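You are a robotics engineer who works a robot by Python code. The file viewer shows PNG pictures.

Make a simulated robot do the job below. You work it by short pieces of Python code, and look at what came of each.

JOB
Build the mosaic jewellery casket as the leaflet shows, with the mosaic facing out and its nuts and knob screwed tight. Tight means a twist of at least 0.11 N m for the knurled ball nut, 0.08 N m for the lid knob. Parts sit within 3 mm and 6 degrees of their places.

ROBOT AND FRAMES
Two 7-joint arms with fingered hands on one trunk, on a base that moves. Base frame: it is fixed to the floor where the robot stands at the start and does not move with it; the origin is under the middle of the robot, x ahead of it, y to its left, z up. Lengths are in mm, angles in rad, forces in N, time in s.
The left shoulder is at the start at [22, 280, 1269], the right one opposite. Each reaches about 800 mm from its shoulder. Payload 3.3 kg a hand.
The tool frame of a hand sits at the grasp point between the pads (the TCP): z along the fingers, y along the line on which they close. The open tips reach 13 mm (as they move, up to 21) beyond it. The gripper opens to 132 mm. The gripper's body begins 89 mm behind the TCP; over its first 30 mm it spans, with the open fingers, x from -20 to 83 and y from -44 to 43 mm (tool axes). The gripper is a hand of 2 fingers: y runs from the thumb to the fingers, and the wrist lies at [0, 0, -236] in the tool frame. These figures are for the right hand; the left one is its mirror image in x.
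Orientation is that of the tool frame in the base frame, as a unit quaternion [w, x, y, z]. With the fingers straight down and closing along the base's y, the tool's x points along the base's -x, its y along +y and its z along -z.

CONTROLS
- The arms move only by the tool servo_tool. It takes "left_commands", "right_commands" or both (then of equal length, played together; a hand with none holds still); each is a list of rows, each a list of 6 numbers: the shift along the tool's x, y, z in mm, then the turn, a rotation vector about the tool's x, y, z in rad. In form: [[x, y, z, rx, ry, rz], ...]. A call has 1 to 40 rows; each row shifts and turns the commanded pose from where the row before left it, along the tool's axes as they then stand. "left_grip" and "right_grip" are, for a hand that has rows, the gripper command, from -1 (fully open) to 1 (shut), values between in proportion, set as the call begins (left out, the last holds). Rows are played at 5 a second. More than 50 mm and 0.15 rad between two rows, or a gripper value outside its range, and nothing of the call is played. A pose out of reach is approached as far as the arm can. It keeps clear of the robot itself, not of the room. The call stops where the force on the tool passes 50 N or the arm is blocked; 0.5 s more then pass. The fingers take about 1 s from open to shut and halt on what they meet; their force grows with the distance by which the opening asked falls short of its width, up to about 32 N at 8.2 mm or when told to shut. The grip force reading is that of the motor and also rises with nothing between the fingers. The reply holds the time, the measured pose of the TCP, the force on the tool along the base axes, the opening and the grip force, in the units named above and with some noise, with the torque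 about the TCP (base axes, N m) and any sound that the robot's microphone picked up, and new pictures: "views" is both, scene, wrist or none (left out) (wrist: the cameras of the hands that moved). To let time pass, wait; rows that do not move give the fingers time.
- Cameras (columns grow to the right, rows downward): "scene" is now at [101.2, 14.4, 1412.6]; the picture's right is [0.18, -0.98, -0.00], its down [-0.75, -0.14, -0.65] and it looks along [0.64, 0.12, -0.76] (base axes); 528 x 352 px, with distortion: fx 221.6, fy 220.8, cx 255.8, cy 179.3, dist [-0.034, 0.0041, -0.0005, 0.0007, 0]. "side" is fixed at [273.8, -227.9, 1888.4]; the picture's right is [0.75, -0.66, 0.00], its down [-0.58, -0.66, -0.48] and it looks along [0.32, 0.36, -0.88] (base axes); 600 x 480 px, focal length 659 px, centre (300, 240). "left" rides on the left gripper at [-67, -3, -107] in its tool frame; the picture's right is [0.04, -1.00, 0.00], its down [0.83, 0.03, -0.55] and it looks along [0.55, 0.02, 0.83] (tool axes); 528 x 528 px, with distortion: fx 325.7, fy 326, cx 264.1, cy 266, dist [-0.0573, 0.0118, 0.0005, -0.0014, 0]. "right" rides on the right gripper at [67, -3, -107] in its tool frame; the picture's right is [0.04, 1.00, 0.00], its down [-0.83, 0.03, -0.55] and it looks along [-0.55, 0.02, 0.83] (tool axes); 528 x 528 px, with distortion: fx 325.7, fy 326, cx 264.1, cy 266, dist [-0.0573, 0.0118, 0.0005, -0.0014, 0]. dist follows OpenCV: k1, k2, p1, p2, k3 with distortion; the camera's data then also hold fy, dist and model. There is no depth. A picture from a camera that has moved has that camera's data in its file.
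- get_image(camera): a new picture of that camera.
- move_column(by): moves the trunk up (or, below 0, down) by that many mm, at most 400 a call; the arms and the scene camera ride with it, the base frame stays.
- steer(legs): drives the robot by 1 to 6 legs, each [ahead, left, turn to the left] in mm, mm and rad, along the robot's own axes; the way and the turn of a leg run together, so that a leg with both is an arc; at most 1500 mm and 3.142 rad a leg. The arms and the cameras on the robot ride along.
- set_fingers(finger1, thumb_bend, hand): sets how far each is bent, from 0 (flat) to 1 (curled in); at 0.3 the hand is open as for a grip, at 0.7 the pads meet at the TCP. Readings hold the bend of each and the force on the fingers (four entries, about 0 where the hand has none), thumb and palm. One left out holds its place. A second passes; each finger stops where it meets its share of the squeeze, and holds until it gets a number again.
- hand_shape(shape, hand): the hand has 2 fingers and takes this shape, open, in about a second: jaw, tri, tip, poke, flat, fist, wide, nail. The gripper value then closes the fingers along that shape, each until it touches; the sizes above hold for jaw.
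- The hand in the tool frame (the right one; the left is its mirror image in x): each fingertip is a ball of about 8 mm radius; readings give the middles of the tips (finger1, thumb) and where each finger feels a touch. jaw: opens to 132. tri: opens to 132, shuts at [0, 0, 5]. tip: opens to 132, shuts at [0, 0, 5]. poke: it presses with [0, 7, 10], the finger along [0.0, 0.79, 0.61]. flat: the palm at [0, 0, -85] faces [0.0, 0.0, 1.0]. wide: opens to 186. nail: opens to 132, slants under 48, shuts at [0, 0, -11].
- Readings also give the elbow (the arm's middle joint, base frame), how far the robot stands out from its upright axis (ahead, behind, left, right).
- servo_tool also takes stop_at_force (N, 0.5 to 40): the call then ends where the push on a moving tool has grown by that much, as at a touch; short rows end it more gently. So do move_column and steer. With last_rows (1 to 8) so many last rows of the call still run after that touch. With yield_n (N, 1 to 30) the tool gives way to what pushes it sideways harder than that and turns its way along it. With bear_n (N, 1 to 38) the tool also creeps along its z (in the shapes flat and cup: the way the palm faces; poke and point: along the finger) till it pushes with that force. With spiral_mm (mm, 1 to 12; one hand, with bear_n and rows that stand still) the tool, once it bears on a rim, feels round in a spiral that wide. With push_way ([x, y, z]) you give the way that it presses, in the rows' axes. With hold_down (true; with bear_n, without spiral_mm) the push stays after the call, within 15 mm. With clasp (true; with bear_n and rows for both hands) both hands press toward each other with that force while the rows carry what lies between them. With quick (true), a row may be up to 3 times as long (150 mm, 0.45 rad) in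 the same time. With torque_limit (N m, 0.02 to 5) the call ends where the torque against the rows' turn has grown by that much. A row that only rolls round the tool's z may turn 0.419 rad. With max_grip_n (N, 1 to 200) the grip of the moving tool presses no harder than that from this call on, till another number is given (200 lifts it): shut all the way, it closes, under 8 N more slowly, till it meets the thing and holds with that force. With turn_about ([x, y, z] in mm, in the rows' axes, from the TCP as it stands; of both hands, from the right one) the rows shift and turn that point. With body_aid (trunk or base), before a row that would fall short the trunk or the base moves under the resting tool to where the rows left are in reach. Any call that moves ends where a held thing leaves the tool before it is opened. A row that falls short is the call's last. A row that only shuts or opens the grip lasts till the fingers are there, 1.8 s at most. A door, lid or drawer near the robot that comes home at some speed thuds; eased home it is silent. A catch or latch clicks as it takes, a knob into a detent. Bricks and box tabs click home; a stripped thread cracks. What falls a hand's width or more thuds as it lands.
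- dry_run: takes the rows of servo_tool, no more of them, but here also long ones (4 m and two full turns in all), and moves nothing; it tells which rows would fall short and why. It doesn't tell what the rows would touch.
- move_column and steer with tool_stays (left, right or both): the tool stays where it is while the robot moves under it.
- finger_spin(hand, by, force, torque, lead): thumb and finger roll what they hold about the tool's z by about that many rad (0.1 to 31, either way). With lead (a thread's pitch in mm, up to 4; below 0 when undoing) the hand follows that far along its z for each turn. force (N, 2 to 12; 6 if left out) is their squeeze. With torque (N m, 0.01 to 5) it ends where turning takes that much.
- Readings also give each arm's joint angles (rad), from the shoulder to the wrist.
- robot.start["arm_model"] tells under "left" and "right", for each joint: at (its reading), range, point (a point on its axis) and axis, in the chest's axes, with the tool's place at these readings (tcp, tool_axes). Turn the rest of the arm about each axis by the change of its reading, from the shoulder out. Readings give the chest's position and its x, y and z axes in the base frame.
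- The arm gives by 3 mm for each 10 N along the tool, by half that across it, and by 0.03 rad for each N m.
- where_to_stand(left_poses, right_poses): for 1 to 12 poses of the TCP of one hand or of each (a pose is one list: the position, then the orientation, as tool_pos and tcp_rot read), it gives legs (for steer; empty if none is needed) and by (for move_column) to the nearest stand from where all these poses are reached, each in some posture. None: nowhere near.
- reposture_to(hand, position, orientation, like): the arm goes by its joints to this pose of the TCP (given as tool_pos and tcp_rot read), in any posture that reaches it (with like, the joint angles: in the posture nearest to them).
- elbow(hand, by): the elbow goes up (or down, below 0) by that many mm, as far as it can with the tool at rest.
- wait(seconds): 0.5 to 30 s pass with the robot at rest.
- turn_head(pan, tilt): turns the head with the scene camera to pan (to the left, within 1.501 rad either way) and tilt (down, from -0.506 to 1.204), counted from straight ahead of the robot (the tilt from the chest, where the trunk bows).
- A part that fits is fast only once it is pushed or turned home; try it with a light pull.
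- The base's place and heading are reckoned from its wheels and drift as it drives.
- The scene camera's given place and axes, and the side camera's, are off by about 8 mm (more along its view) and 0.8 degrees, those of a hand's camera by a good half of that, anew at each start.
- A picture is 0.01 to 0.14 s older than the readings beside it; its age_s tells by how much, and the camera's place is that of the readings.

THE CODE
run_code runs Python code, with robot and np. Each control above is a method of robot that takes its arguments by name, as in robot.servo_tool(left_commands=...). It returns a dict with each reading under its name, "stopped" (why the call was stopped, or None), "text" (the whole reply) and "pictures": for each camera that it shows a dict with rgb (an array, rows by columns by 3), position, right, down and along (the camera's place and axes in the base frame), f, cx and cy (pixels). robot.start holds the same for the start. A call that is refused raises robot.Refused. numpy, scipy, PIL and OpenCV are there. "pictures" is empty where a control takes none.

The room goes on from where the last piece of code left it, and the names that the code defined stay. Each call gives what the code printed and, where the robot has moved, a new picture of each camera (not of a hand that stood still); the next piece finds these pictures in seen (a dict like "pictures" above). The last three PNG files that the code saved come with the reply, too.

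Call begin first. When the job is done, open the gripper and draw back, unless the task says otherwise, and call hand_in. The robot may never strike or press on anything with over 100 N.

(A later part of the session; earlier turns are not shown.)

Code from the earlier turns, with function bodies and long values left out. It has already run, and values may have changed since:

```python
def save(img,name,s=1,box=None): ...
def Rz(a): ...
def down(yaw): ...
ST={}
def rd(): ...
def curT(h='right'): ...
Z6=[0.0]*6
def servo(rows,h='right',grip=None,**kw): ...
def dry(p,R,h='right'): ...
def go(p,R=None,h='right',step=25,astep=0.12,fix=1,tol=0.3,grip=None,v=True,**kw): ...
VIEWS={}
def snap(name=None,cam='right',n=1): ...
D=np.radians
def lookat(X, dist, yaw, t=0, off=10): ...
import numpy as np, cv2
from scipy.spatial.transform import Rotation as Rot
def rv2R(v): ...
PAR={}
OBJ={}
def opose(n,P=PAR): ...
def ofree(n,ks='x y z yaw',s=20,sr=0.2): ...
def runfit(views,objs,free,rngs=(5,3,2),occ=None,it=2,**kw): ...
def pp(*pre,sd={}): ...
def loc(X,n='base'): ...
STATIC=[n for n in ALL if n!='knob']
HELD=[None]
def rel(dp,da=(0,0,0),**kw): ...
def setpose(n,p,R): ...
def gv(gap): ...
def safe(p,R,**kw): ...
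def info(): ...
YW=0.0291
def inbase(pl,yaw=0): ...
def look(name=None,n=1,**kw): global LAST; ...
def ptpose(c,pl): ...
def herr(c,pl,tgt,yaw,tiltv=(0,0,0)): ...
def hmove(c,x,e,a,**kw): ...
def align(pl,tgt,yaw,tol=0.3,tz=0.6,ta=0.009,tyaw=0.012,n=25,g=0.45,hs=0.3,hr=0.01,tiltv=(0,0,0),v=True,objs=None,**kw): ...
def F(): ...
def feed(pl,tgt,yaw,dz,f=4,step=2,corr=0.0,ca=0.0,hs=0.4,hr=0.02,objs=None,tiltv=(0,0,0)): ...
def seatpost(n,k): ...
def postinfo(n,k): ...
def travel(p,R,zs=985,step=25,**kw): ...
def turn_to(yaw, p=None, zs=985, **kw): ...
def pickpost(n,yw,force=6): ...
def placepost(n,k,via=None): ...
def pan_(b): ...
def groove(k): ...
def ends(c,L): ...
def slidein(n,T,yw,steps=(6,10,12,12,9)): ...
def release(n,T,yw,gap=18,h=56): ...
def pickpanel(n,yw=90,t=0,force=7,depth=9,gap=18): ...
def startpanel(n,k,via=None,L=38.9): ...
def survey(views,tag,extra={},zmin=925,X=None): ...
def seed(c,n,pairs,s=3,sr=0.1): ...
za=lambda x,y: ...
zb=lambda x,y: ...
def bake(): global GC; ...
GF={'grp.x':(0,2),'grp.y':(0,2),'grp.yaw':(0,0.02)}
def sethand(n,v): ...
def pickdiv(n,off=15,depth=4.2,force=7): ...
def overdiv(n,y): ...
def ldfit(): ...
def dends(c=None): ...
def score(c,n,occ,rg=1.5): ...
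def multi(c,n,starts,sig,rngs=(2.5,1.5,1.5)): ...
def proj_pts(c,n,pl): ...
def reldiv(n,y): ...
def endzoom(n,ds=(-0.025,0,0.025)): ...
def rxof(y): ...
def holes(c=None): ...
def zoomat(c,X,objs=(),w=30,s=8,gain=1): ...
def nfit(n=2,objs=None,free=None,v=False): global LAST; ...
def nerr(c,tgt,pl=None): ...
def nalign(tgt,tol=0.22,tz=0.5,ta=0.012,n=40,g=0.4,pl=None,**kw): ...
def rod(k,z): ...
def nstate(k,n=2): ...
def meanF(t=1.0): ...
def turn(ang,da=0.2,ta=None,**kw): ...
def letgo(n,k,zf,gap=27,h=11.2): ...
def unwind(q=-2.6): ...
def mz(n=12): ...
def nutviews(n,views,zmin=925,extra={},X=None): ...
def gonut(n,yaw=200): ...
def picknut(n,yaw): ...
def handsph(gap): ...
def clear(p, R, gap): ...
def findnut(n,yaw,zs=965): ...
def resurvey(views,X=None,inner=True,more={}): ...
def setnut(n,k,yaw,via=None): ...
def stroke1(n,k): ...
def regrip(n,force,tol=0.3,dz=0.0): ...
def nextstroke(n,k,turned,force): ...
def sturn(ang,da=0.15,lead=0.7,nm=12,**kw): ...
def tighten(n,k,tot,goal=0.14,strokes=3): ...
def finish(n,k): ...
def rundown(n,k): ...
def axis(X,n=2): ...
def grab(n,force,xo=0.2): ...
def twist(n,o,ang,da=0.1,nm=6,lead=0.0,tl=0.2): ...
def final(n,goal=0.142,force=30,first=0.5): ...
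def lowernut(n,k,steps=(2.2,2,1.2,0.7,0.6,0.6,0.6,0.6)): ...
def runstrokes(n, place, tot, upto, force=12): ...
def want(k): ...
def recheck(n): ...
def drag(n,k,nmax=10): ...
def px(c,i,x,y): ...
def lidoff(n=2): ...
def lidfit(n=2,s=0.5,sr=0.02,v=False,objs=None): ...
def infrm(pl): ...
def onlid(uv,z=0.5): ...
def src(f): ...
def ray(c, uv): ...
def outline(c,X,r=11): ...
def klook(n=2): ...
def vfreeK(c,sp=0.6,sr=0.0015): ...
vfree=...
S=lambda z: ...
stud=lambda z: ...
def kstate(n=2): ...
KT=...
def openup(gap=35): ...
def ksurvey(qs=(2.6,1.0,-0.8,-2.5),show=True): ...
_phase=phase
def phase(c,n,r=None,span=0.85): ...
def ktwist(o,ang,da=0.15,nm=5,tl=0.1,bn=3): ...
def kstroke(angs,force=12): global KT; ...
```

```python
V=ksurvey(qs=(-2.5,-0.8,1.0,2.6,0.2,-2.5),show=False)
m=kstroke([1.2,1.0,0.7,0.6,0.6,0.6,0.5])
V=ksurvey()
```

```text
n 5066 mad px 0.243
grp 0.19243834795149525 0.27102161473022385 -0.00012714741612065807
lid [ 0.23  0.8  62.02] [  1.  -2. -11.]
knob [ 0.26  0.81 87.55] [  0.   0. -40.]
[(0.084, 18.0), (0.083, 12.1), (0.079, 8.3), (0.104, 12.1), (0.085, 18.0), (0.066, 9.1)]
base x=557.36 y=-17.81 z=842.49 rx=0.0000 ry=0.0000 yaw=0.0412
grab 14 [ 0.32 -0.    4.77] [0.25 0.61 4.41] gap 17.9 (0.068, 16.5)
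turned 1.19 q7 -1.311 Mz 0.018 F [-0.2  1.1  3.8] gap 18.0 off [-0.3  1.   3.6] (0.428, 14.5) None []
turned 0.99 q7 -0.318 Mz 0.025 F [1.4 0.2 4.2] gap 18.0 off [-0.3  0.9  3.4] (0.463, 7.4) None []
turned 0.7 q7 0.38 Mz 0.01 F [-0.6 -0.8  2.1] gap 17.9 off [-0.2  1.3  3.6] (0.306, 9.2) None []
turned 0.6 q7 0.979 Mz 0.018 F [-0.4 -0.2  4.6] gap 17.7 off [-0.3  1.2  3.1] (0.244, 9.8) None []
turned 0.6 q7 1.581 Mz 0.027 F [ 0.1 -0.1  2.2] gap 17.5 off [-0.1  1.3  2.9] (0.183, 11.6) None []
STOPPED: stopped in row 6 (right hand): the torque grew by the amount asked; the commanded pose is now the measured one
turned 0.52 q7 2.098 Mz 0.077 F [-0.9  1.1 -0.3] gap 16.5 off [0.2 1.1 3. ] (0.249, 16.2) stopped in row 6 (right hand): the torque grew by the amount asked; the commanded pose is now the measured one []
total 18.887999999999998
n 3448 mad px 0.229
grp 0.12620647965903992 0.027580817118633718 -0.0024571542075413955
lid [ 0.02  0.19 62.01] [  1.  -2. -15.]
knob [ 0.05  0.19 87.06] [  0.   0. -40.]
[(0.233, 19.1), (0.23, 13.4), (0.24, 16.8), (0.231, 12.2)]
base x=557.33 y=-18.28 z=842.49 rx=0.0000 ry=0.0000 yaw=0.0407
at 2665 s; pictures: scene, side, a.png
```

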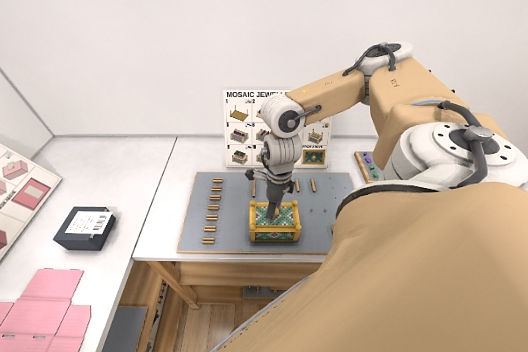

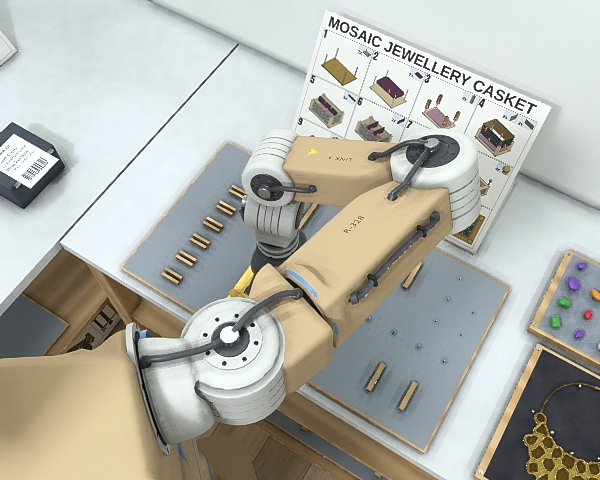

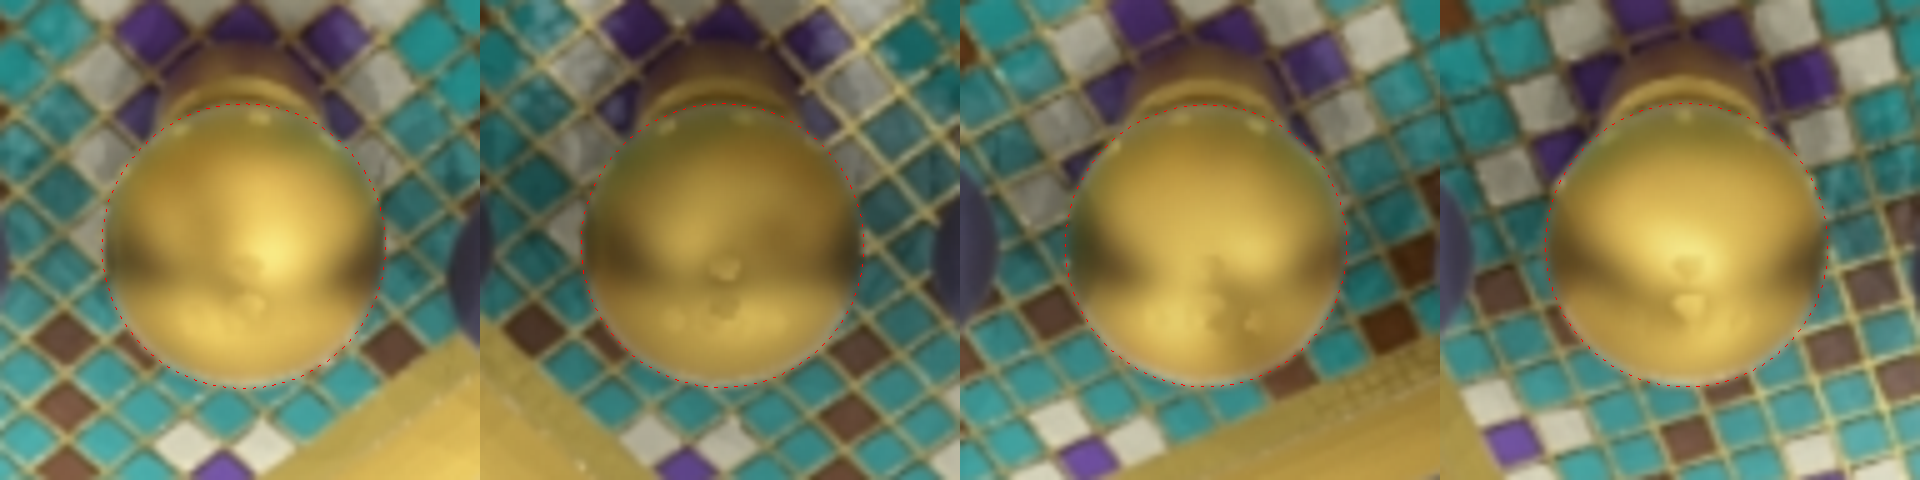

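```python
unwind(-1.0);print('free-air bias',mz(20))
o=grab('knob',26);print('gripped',mz(8))
for ang in (0.25,0.15,0.15,0.15,0.15,0.15):
    r,m,o=ktwist(o,ang,da=0.05,nm=12,tl=0.17,bn=2)
    if m>0.105 or r['stopped'] or abs(o[0])>1.5: break
print('hold',mz(12))
openup();rel([0,0,3.5],step=2)
V=ksurvey()
```

```text
free-air bias (-0.001, array([ 0.06, -0.18, -0.07]))
grab 3 [ 0.03 -0.13  5.35] [0.02 0.01 4.81] gap 19.9 (0.246, 13.1)
gripped (0.0275, array([-0.01,  0.81,  0.06]))
turned 0.24 q7 -0.777 Mz 0.153 F [-0.5  1.8  3.7] gap 19.9 off [0.1 0.1 4.2] (0.104, 14.3) None []
hold (0.14583333333333334, array([-0.69,  1.4 ,  3.4 ]))
n 3486 mad px 0.248
grp -0.32945595764436736 0.4071526469073284 -0.0005514108356873224
lid [ 0.02  0.18 62.02] [ -0.  -2. -15.]
knob [ 0.05  0.18 87.03] [  0.   0. -40.]
[(0.11, 15.2), (0.116, 9.8), (0.122, 15.5), (0.11, 15.1)]
base x=557.27 y=-18.02 z=842.49 rx=0.0000 ry=0.0000 yaw=0.0402
at 2707 s; pictures: scene, side, a.png
```

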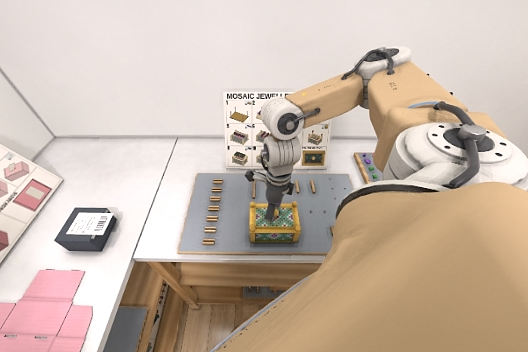

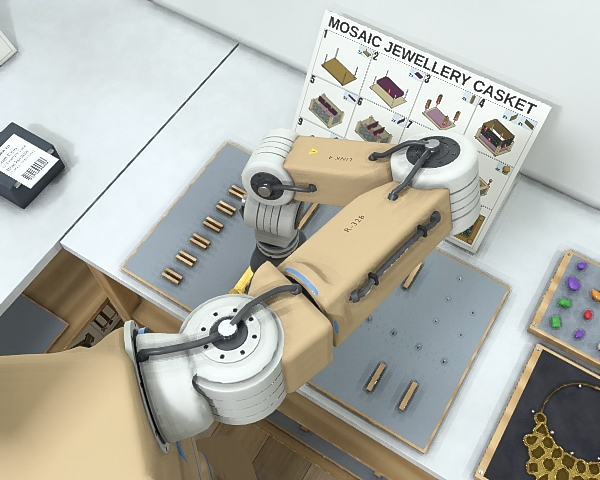

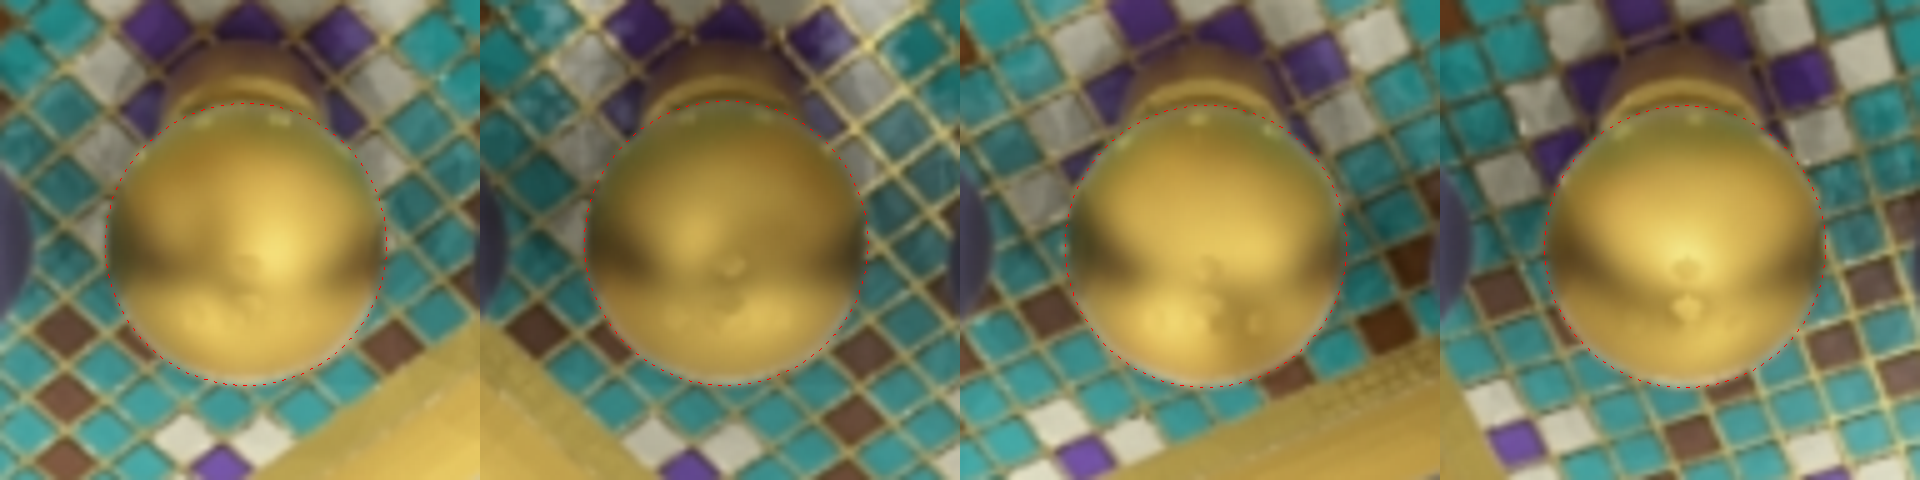

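```python
rel([0,0,70],step=8);servo([Z6]*3,grip=gv(60));info()
X=inbase([0,0,55])[0]
def clearK(p,R,gap):
    k=opose('knob')[0];return min(clear(p,R,gap),min(np.linalg.norm(np.array(p)+R@q-k)-r-11.5 for q,r in handsph(gap)))
for (dist,yaw,t,off) in [(230,250,10,12),(230,180,10,12),(230,90,10,12),(230,0,10,12),(230,270,10,12),(240,180,25,15),(240,90,25,15),(240,0,25,15),(240,270,25,15)]:
    p,R=lookat(X,dist,yaw,t,off);print((dist,yaw,t,off),p.round(),round(clearK(p,R,60),1),dry(p,R)['text'].split('\n')[0][:150])
```

```text
t 2709.8 pos [ 557.86  -18.87 1006.3 ] F [-0.44 -0.81 -0.7 ] gap 59.6 gf 0.0 tips [[0.1, 37.9, 6.1], [-0.3, -38.2, 4.6]] ff [0.0, 0.0, 0.0, 0.0, 0.0, 0.0] q [ 1.88  1.2  -2.02  2.33 -1.38 -0.04 -2.36] []
(230, 250, 10, 12) [ 572.   14. 1000.] 62.3 every row is in reach
(230, 180, 10, 12) [ 593.  -21. 1000.] 62.3 every row is in reach
(230, 90, 10, 12) [ 554.  -54. 1000.] 62.5 every row is in reach
(230, 0, 10, 12) [ 522.  -15. 1000.] 62.5 right hand would fall short: row 7, 8, 9, 10, 11, 12, 13, 14 (row 7: joint 5, 7 at its end (1 is at the shoulder); short by 1.0 mm and 0.052 rad; the 
(230, 270, 10, 12) [ 560.   18. 1000.] 62.4 every row is in reach
(240, 180, 25, 15) [ 617.  -21. 1003.] 73.3 every row is in reach
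(240, 90, 25, 15) [ 554.  -77. 1003.] 70.1 every row is in reach
(240, 0, 25, 15) [ 498.  -15. 1003.] 73.3 right hand would fall short: row 9, 10, 11, 12, 13, 14, 15 (row 9: joint 3, 4 at its end (1 is at the shoulder); short by 5.0 mm and 0.14 rad; the las
(240, 270, 25, 15) [ 560.   41. 1003.] 70.1 every row is in reach
at 2710 s; pictures: scene, right, side
```

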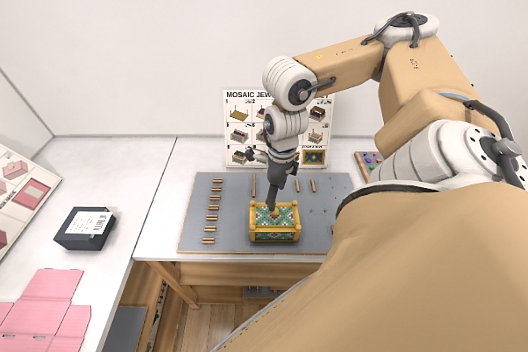

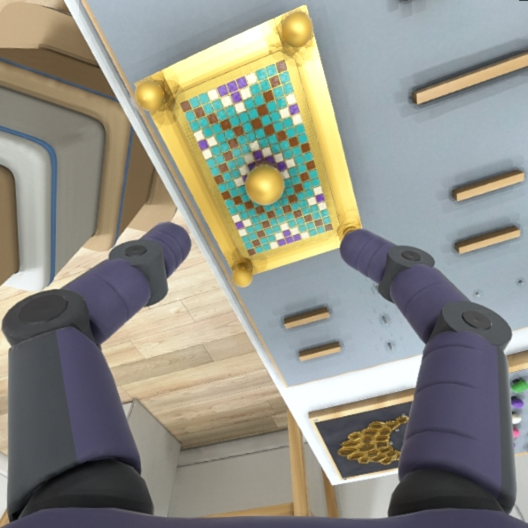

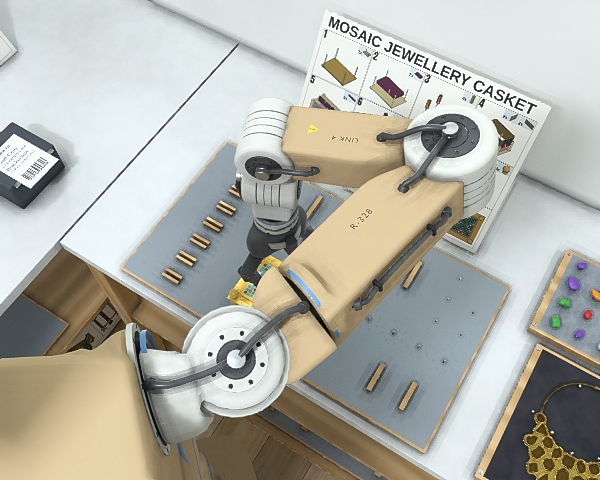

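```python
servo([Z6]*3,grip=gv(90))
FV=[]
seq=[(250,270,10,-4),(250,225,10,-4),(250,180,10,-4),(250,135,10,-4),(250,90,10,-4),(250,45,8,-4)]
for s_ in seq:
    p,R=lookat(X,*s_);t=dry(p,R)['text'].split('\n')[0];cl=clearK(p,R,90)
    p0,R0=curT();mid=min(clearK(p0+(p-p0)*u,rv2R(Rot.from_matrix(R@R0.T).as_rotvec()*u)@R0,90) for u in np.linspace(0,1,8))
    print(s_,p.round(),round(cl,1),round(mid,1),t[:80])
    if 'short' in t or mid<30: continue
    r=go(p,R,fix=0,v=False,step=12,astep=0.08)
    if r['stopped']: break
    rd();FV.append(look(n=4,rngs=(5,4,3,2,1.5)))
ims=[np.array(zoomat(c,X,[],w=150,s=2)) for c in FV];print([i.shape for i in ims])
while len(ims)%3: ims.append(0*ims[0])
save(np.vstack([np.hstack(ims[i:i+3]) for i in range(0,len(ims),3)]),'a.png')
```

```text
(250, 270, 10, -4) [560.  82. 973.] 49.0 47.4 every row is in reach
(250, 225, 10, -4) [630.  50. 973.] 50.7 48.8 every row is in reach
(250, 180, 10, -4) [657. -21. 973.] 60.9 44.6 every row is in reach
(250, 135, 10, -4) [626. -91. 973.] 56.7 45.5 every row is in reach
(250, 90, 10, -4) [ 554. -118.  973.] 49.0 45.6 every row is in reach
(250, 45, 8, -4) [487. -85. 976.] 52.8 49.3 right hand would fall short: row 2, 3, 4, 5, 6 (row 2: joint 4 at its end (1 is 
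[(600, 600, 3), (600, 600, 3), (600, 600, 3), (600, 600, 3), (600, 600, 3)]
at 2725 s; pictures: scene, right, side, a.png
```

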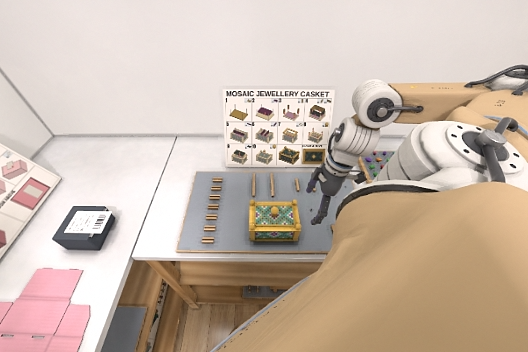

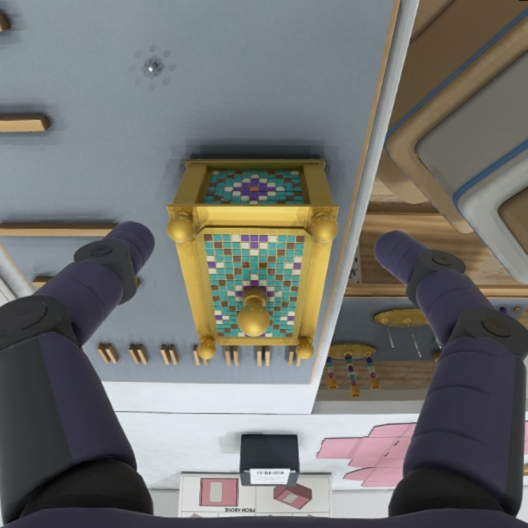

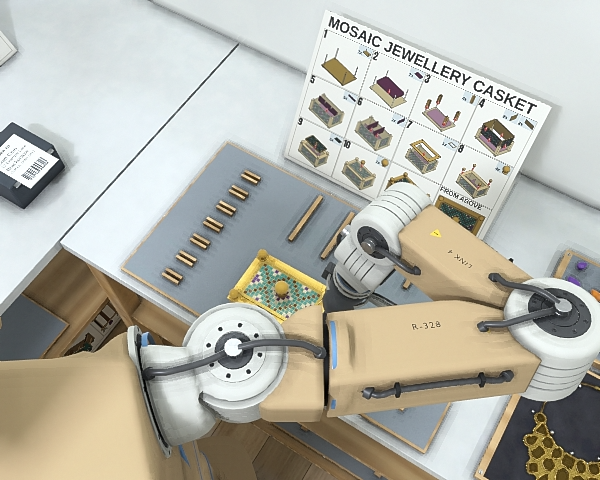

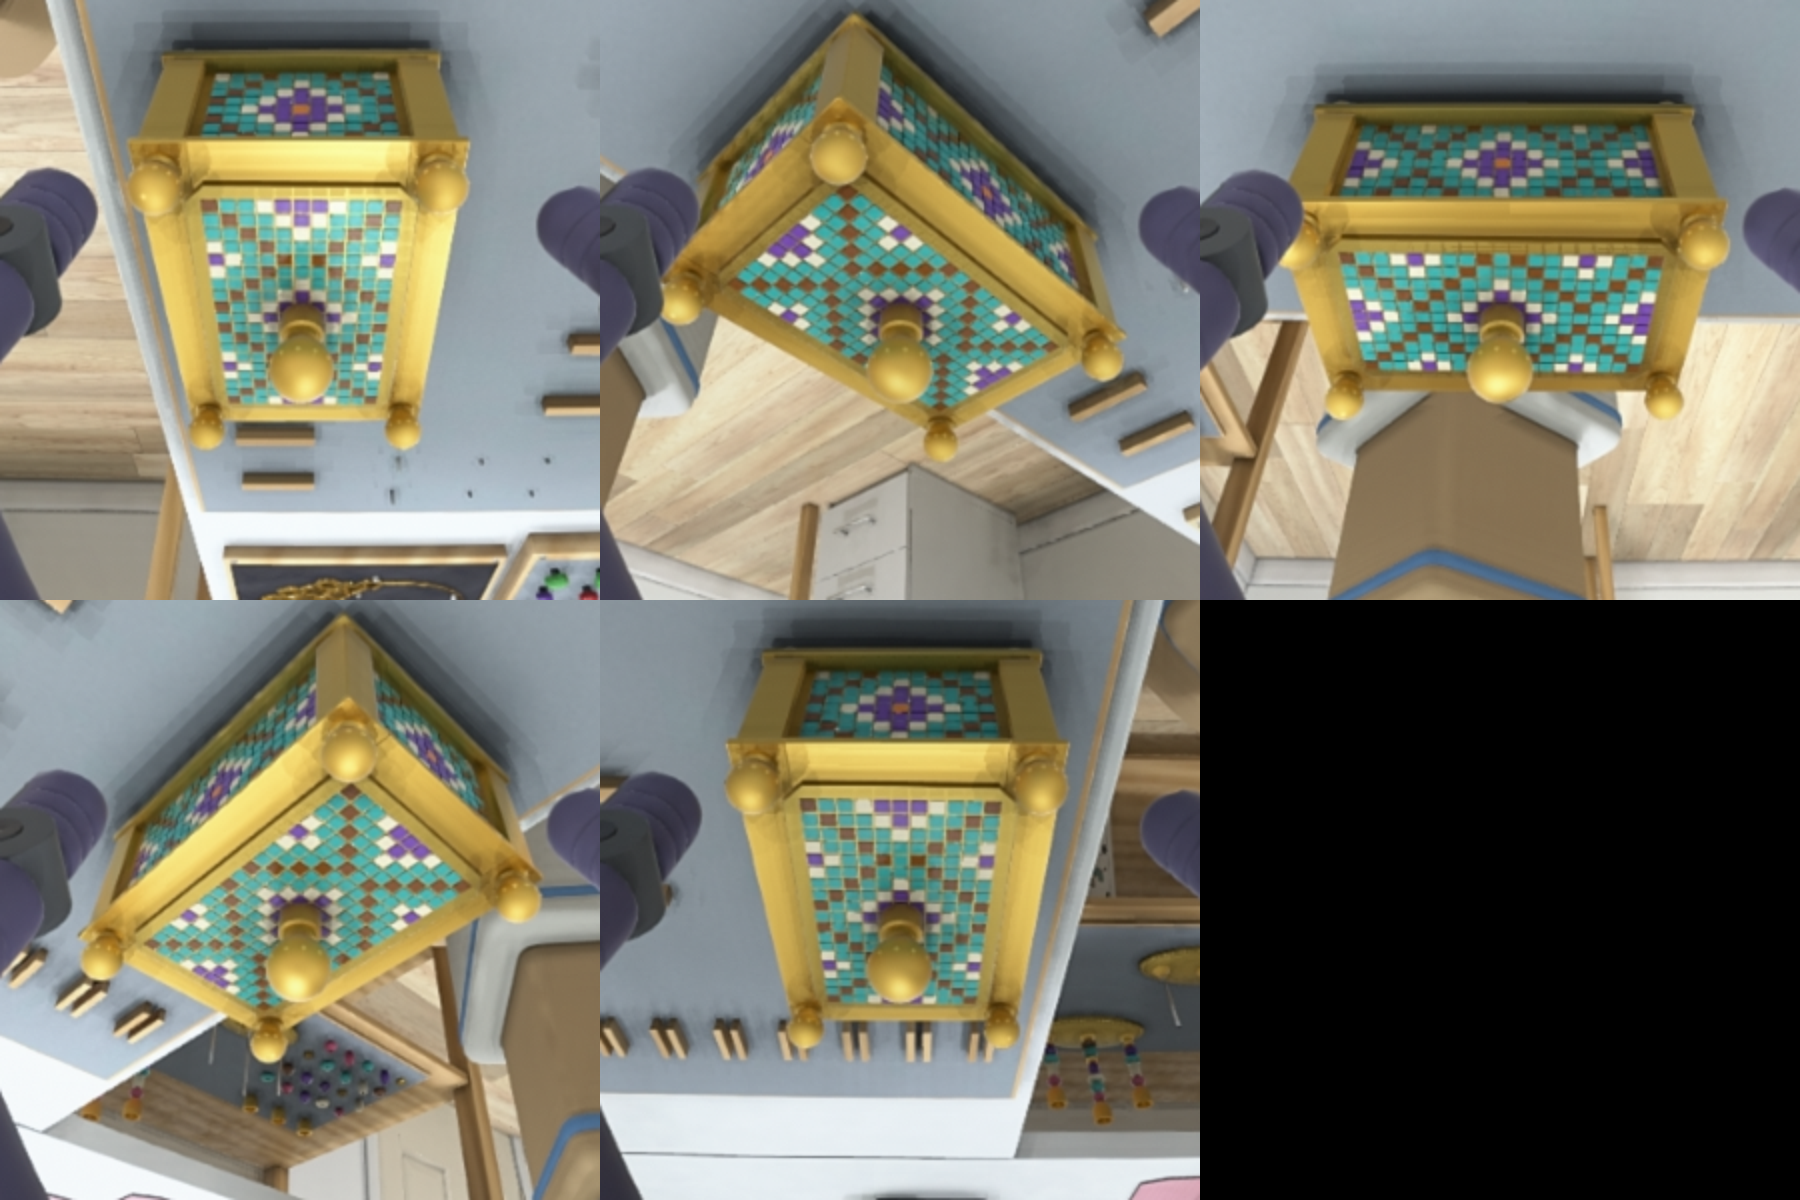

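```python
fr={}
for c in FV: fr.update(vfree(c))
fr.update(GF);fr.update(ofree('knob','x y z',s=2));fr.update(ofree('lid','x y z rx ry yaw',s=1,sr=0.02));fr.update(ofree('frm','x y z rx ry yaw',s=1,sr=0.02))
for n in ['nut1','nut2','nut3','nut4']: fr.update(ofree(n,'x y z',s=1))
B,sd=runfit(FV,STATIC,fr,(3.5,2.5,1.5,1.5),maxd=330);bake()
for n in ['frm','lid','knob','nut1','nut2','nut3','nut4']: print(n,loc(opose(n)[0]).round(2),np.round([PAR[n+'.rx']*1000,PAR[n+'.ry']*1000,(PAR[n+'.yaw']-PAR['base.yaw'])*1000],0))
pp('base')
K=opose('knob')[0]-[0,0,10]
ims=[np.array(zoomat(c,K,[],w=36,s=6))[::-1,::-1] for c in FV[:4]]
save(np.hstack(ims),'a.png')
sv=snap(cam='side',n=6)['rgb'];save(cv2.resize(sv[0:270,270:570],None,fx=4,fy=4,interpolation=cv2.INTER_CUBIC),'b.png')
print([k for k in VIEWS if not k.startswith('n')][:80])
```

```text
n 6969 mad px 0.213
grp 0.022356774225248746 0.48181584043524966 -0.00037983029294496196
frm [ 0.06  0.48 58.93] [-0.  0. -2.]
lid [-0.04  0.16 62.15] [  0.  -2. -15.]
knob [ 0.08  0.2  86.97] [  0.   0. -40.]
nut1 [-42.81  66.07  70.26] [ 0.  0. 63.]
nut2 [43.16 66.02 70.2 ] [  0.   0. -16.]
nut3 [ 42.97 -66.02  70.15] [ 0.  0. 64.]
nut4 [-43.07 -66.1   69.93] [  0.   0. -13.]
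base x=557.29 y=-17.54 z=842.49 rx=0.0000 ry=0.0000 yaw=0.0399
['gap', 'gap2', 'lf1', 'lf2', 'lf3', 'cal0', 'cal1', 'cal3', 'cal4', 'cal5', 'cal6', 'cal7', 'cal8', 'cal9', 'p0', 'p1', 'p3', 'l1', 'k0', 'pd0', 'pd1', 'f0', 'f1', 'w0', 'w1', 'w2', 'd0', 'd1', 'd2', 'w3', 'x0', 'x1', 'x2', 'q0', 'q1', 'q2', 'q3', 'q4', 'r0', 'r1', 'r2', 'r3', 's0', 's1', 's2', 's3', 'a1', 'pb0', 'pb1', 'pb2', 'pb3', 'pb4', 'dv0', 'dv1', 'dv2', 'dv3', 'l50', 'l51', 'l53', 'l60', 'l61', 'l62', 'l63', 'f70', 'f71', 'f72', 'lv0', 'lv2', 'lv3']
at 2725 s; pictures: a.png, b.png
```

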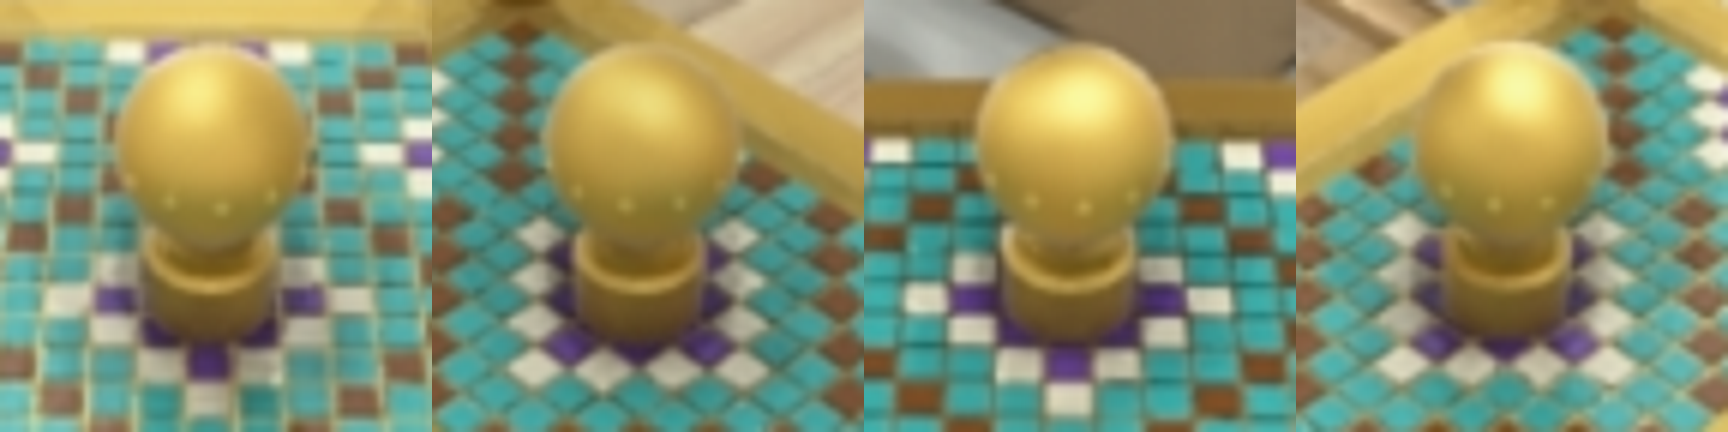

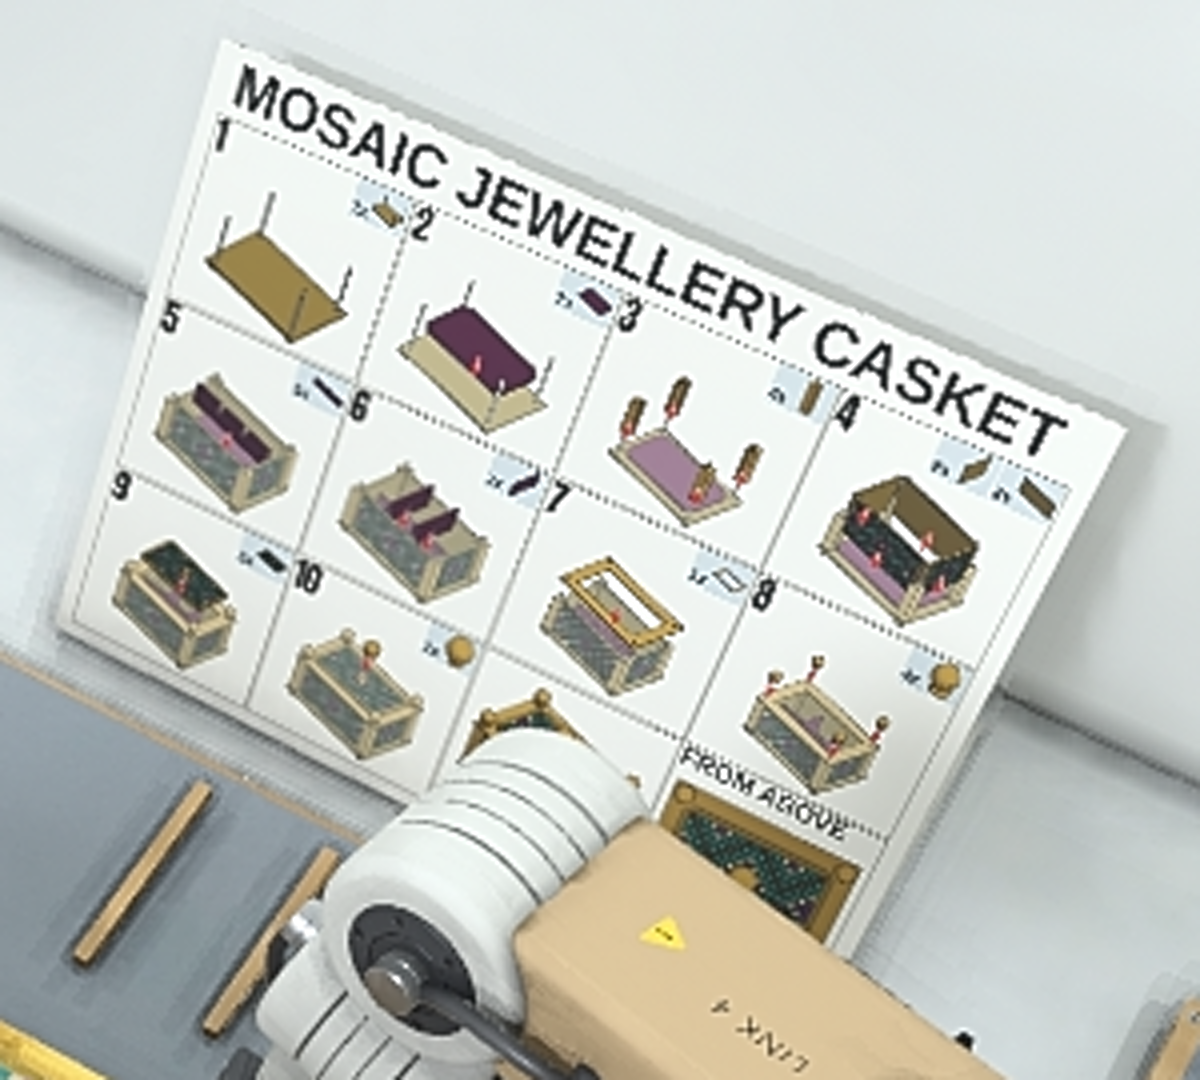

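```python
p0,R0=curT()
safe(p0+[0,-20,80],Rz(YW)@down(D(90)),step=12,astep=0.08)
safe([560,-300,1090],Rz(YW)@down(D(90)),step=15,astep=0.08)
servo([Z6]*5,grip=-1,max_grip_n=200);info()
r=robot.wait(seconds=2);print(r['text'][:900])
sc=snap(cam='scene',n=6)['rgb'];sv=snap(cam='side',n=6)['rgb']
a=cv2.resize(sc[150:280,170:400],None,fx=4,fy=4,interpolation=cv2.INTER_CUBIC)
s0=robot.start['pictures']['side']['rgb']
save(a,'a.png');save(np.hstack([s0,sv]),'b.png')
```

```text
t 2733.0 pos [ 560.79 -300.78 1089.6 ] F [0.4 0.3 0.2] gap 131.2 gf 0.0 tips [[-0.2, 73.9, 5.1], [0.1, -75.8, 5.3]] ff [0.0, 0.1, 0.0, 0.1, 0.0, 0.1] q [ 0.58  2.54 -1.3   2.29 -0.76  0.32 -0.7 ] []
t: 2735.0
left_tool_pos: [-53.1, 589.2, 1151.5]
left_tcp_rot: [-0.002, -0.556, 0.832, 0.0]
left_force: [0.9, 0.0, 0.8]
left_mean force: [-0.07, 0.0, -0.2]
left_moment: [-0.01, 0.01, 0.01]
left_finger_gap: 131.8
left_grasp_force: 0.0
left_shape: jaw
left_bend: [0.3, 0.3]
left_finger forces: [0.0, 0.0, 0.0, 0.1, 0.0, 0.0]
left_fingertips: [[0.7, 73.4, 5.3], [0.2, -74.4, 5.0]]
left_joint angles: [2.14, 0.531, -2.138, 1.325, -1.447, 0.525, -2.454]
left_elbow: [-192.8, 430.1, 1459.3]
right_tool_pos: [622.6, -131.6, 1089.6]
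right_tcp_rot: [0.002, 0.809, -0.588, -0.001]
right_force: [0.3, -0.5, -0.1]
right_mean force: [-0.03, -0.04, -0.06]
right_moment: [-0.02, -0.03, 0.04]
right_finger_gap: 131.2
right_grasp_force: 0.0
right_shape: tip
right_bend: [0.3, 0.3]
right_finger forces: [0.1, 0.0, 0.0, 0.0, 0.1, 0.0]
right_fingertips: [[-0.2, 73.9, 5.1], [0.1, -75.8, 5.3]]
right_joint angles: [0.579,
at 2735 s; pictures: scene, right, side, a.png, b.png
```

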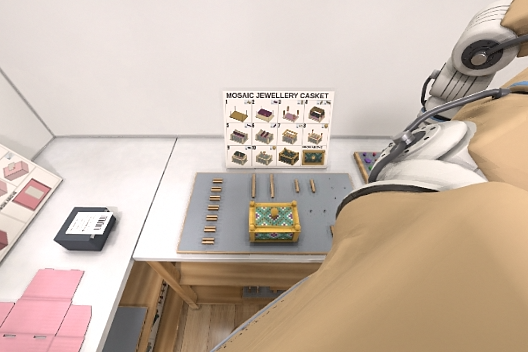

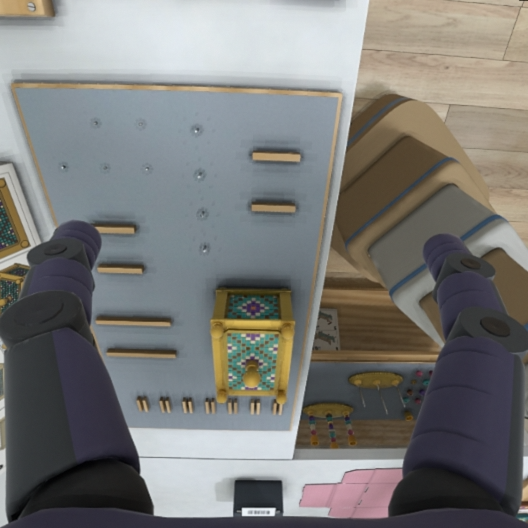

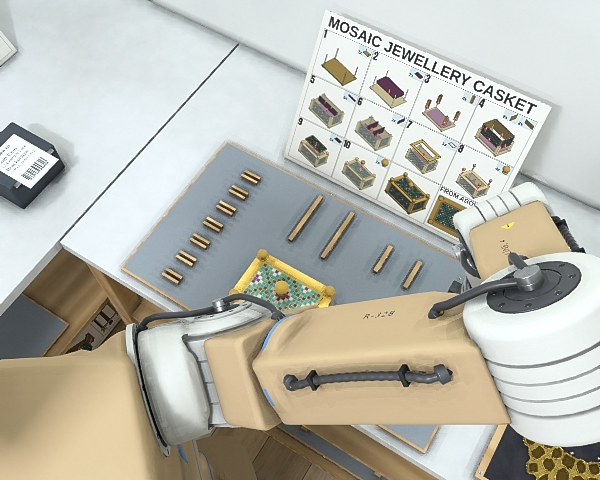

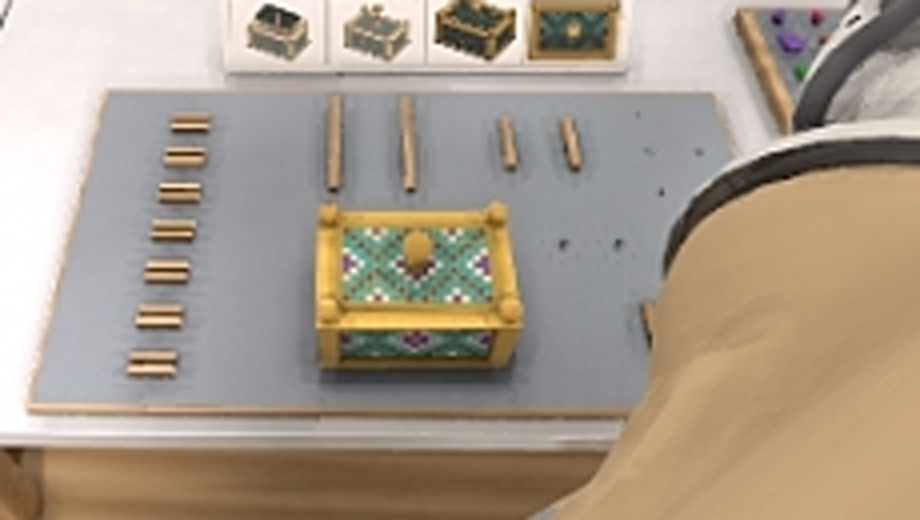

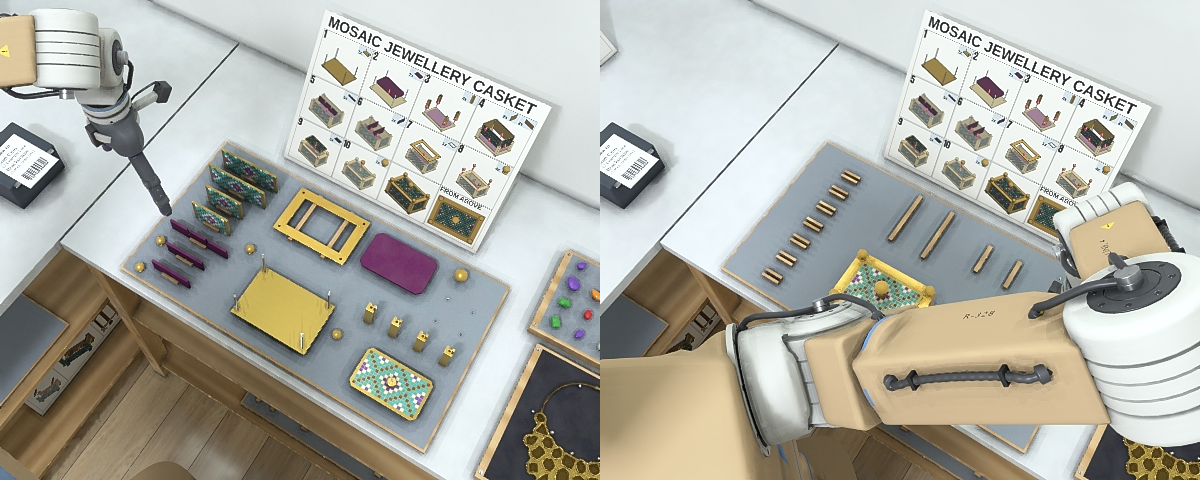

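Request:
hand_in()

```text
Handed in.
```

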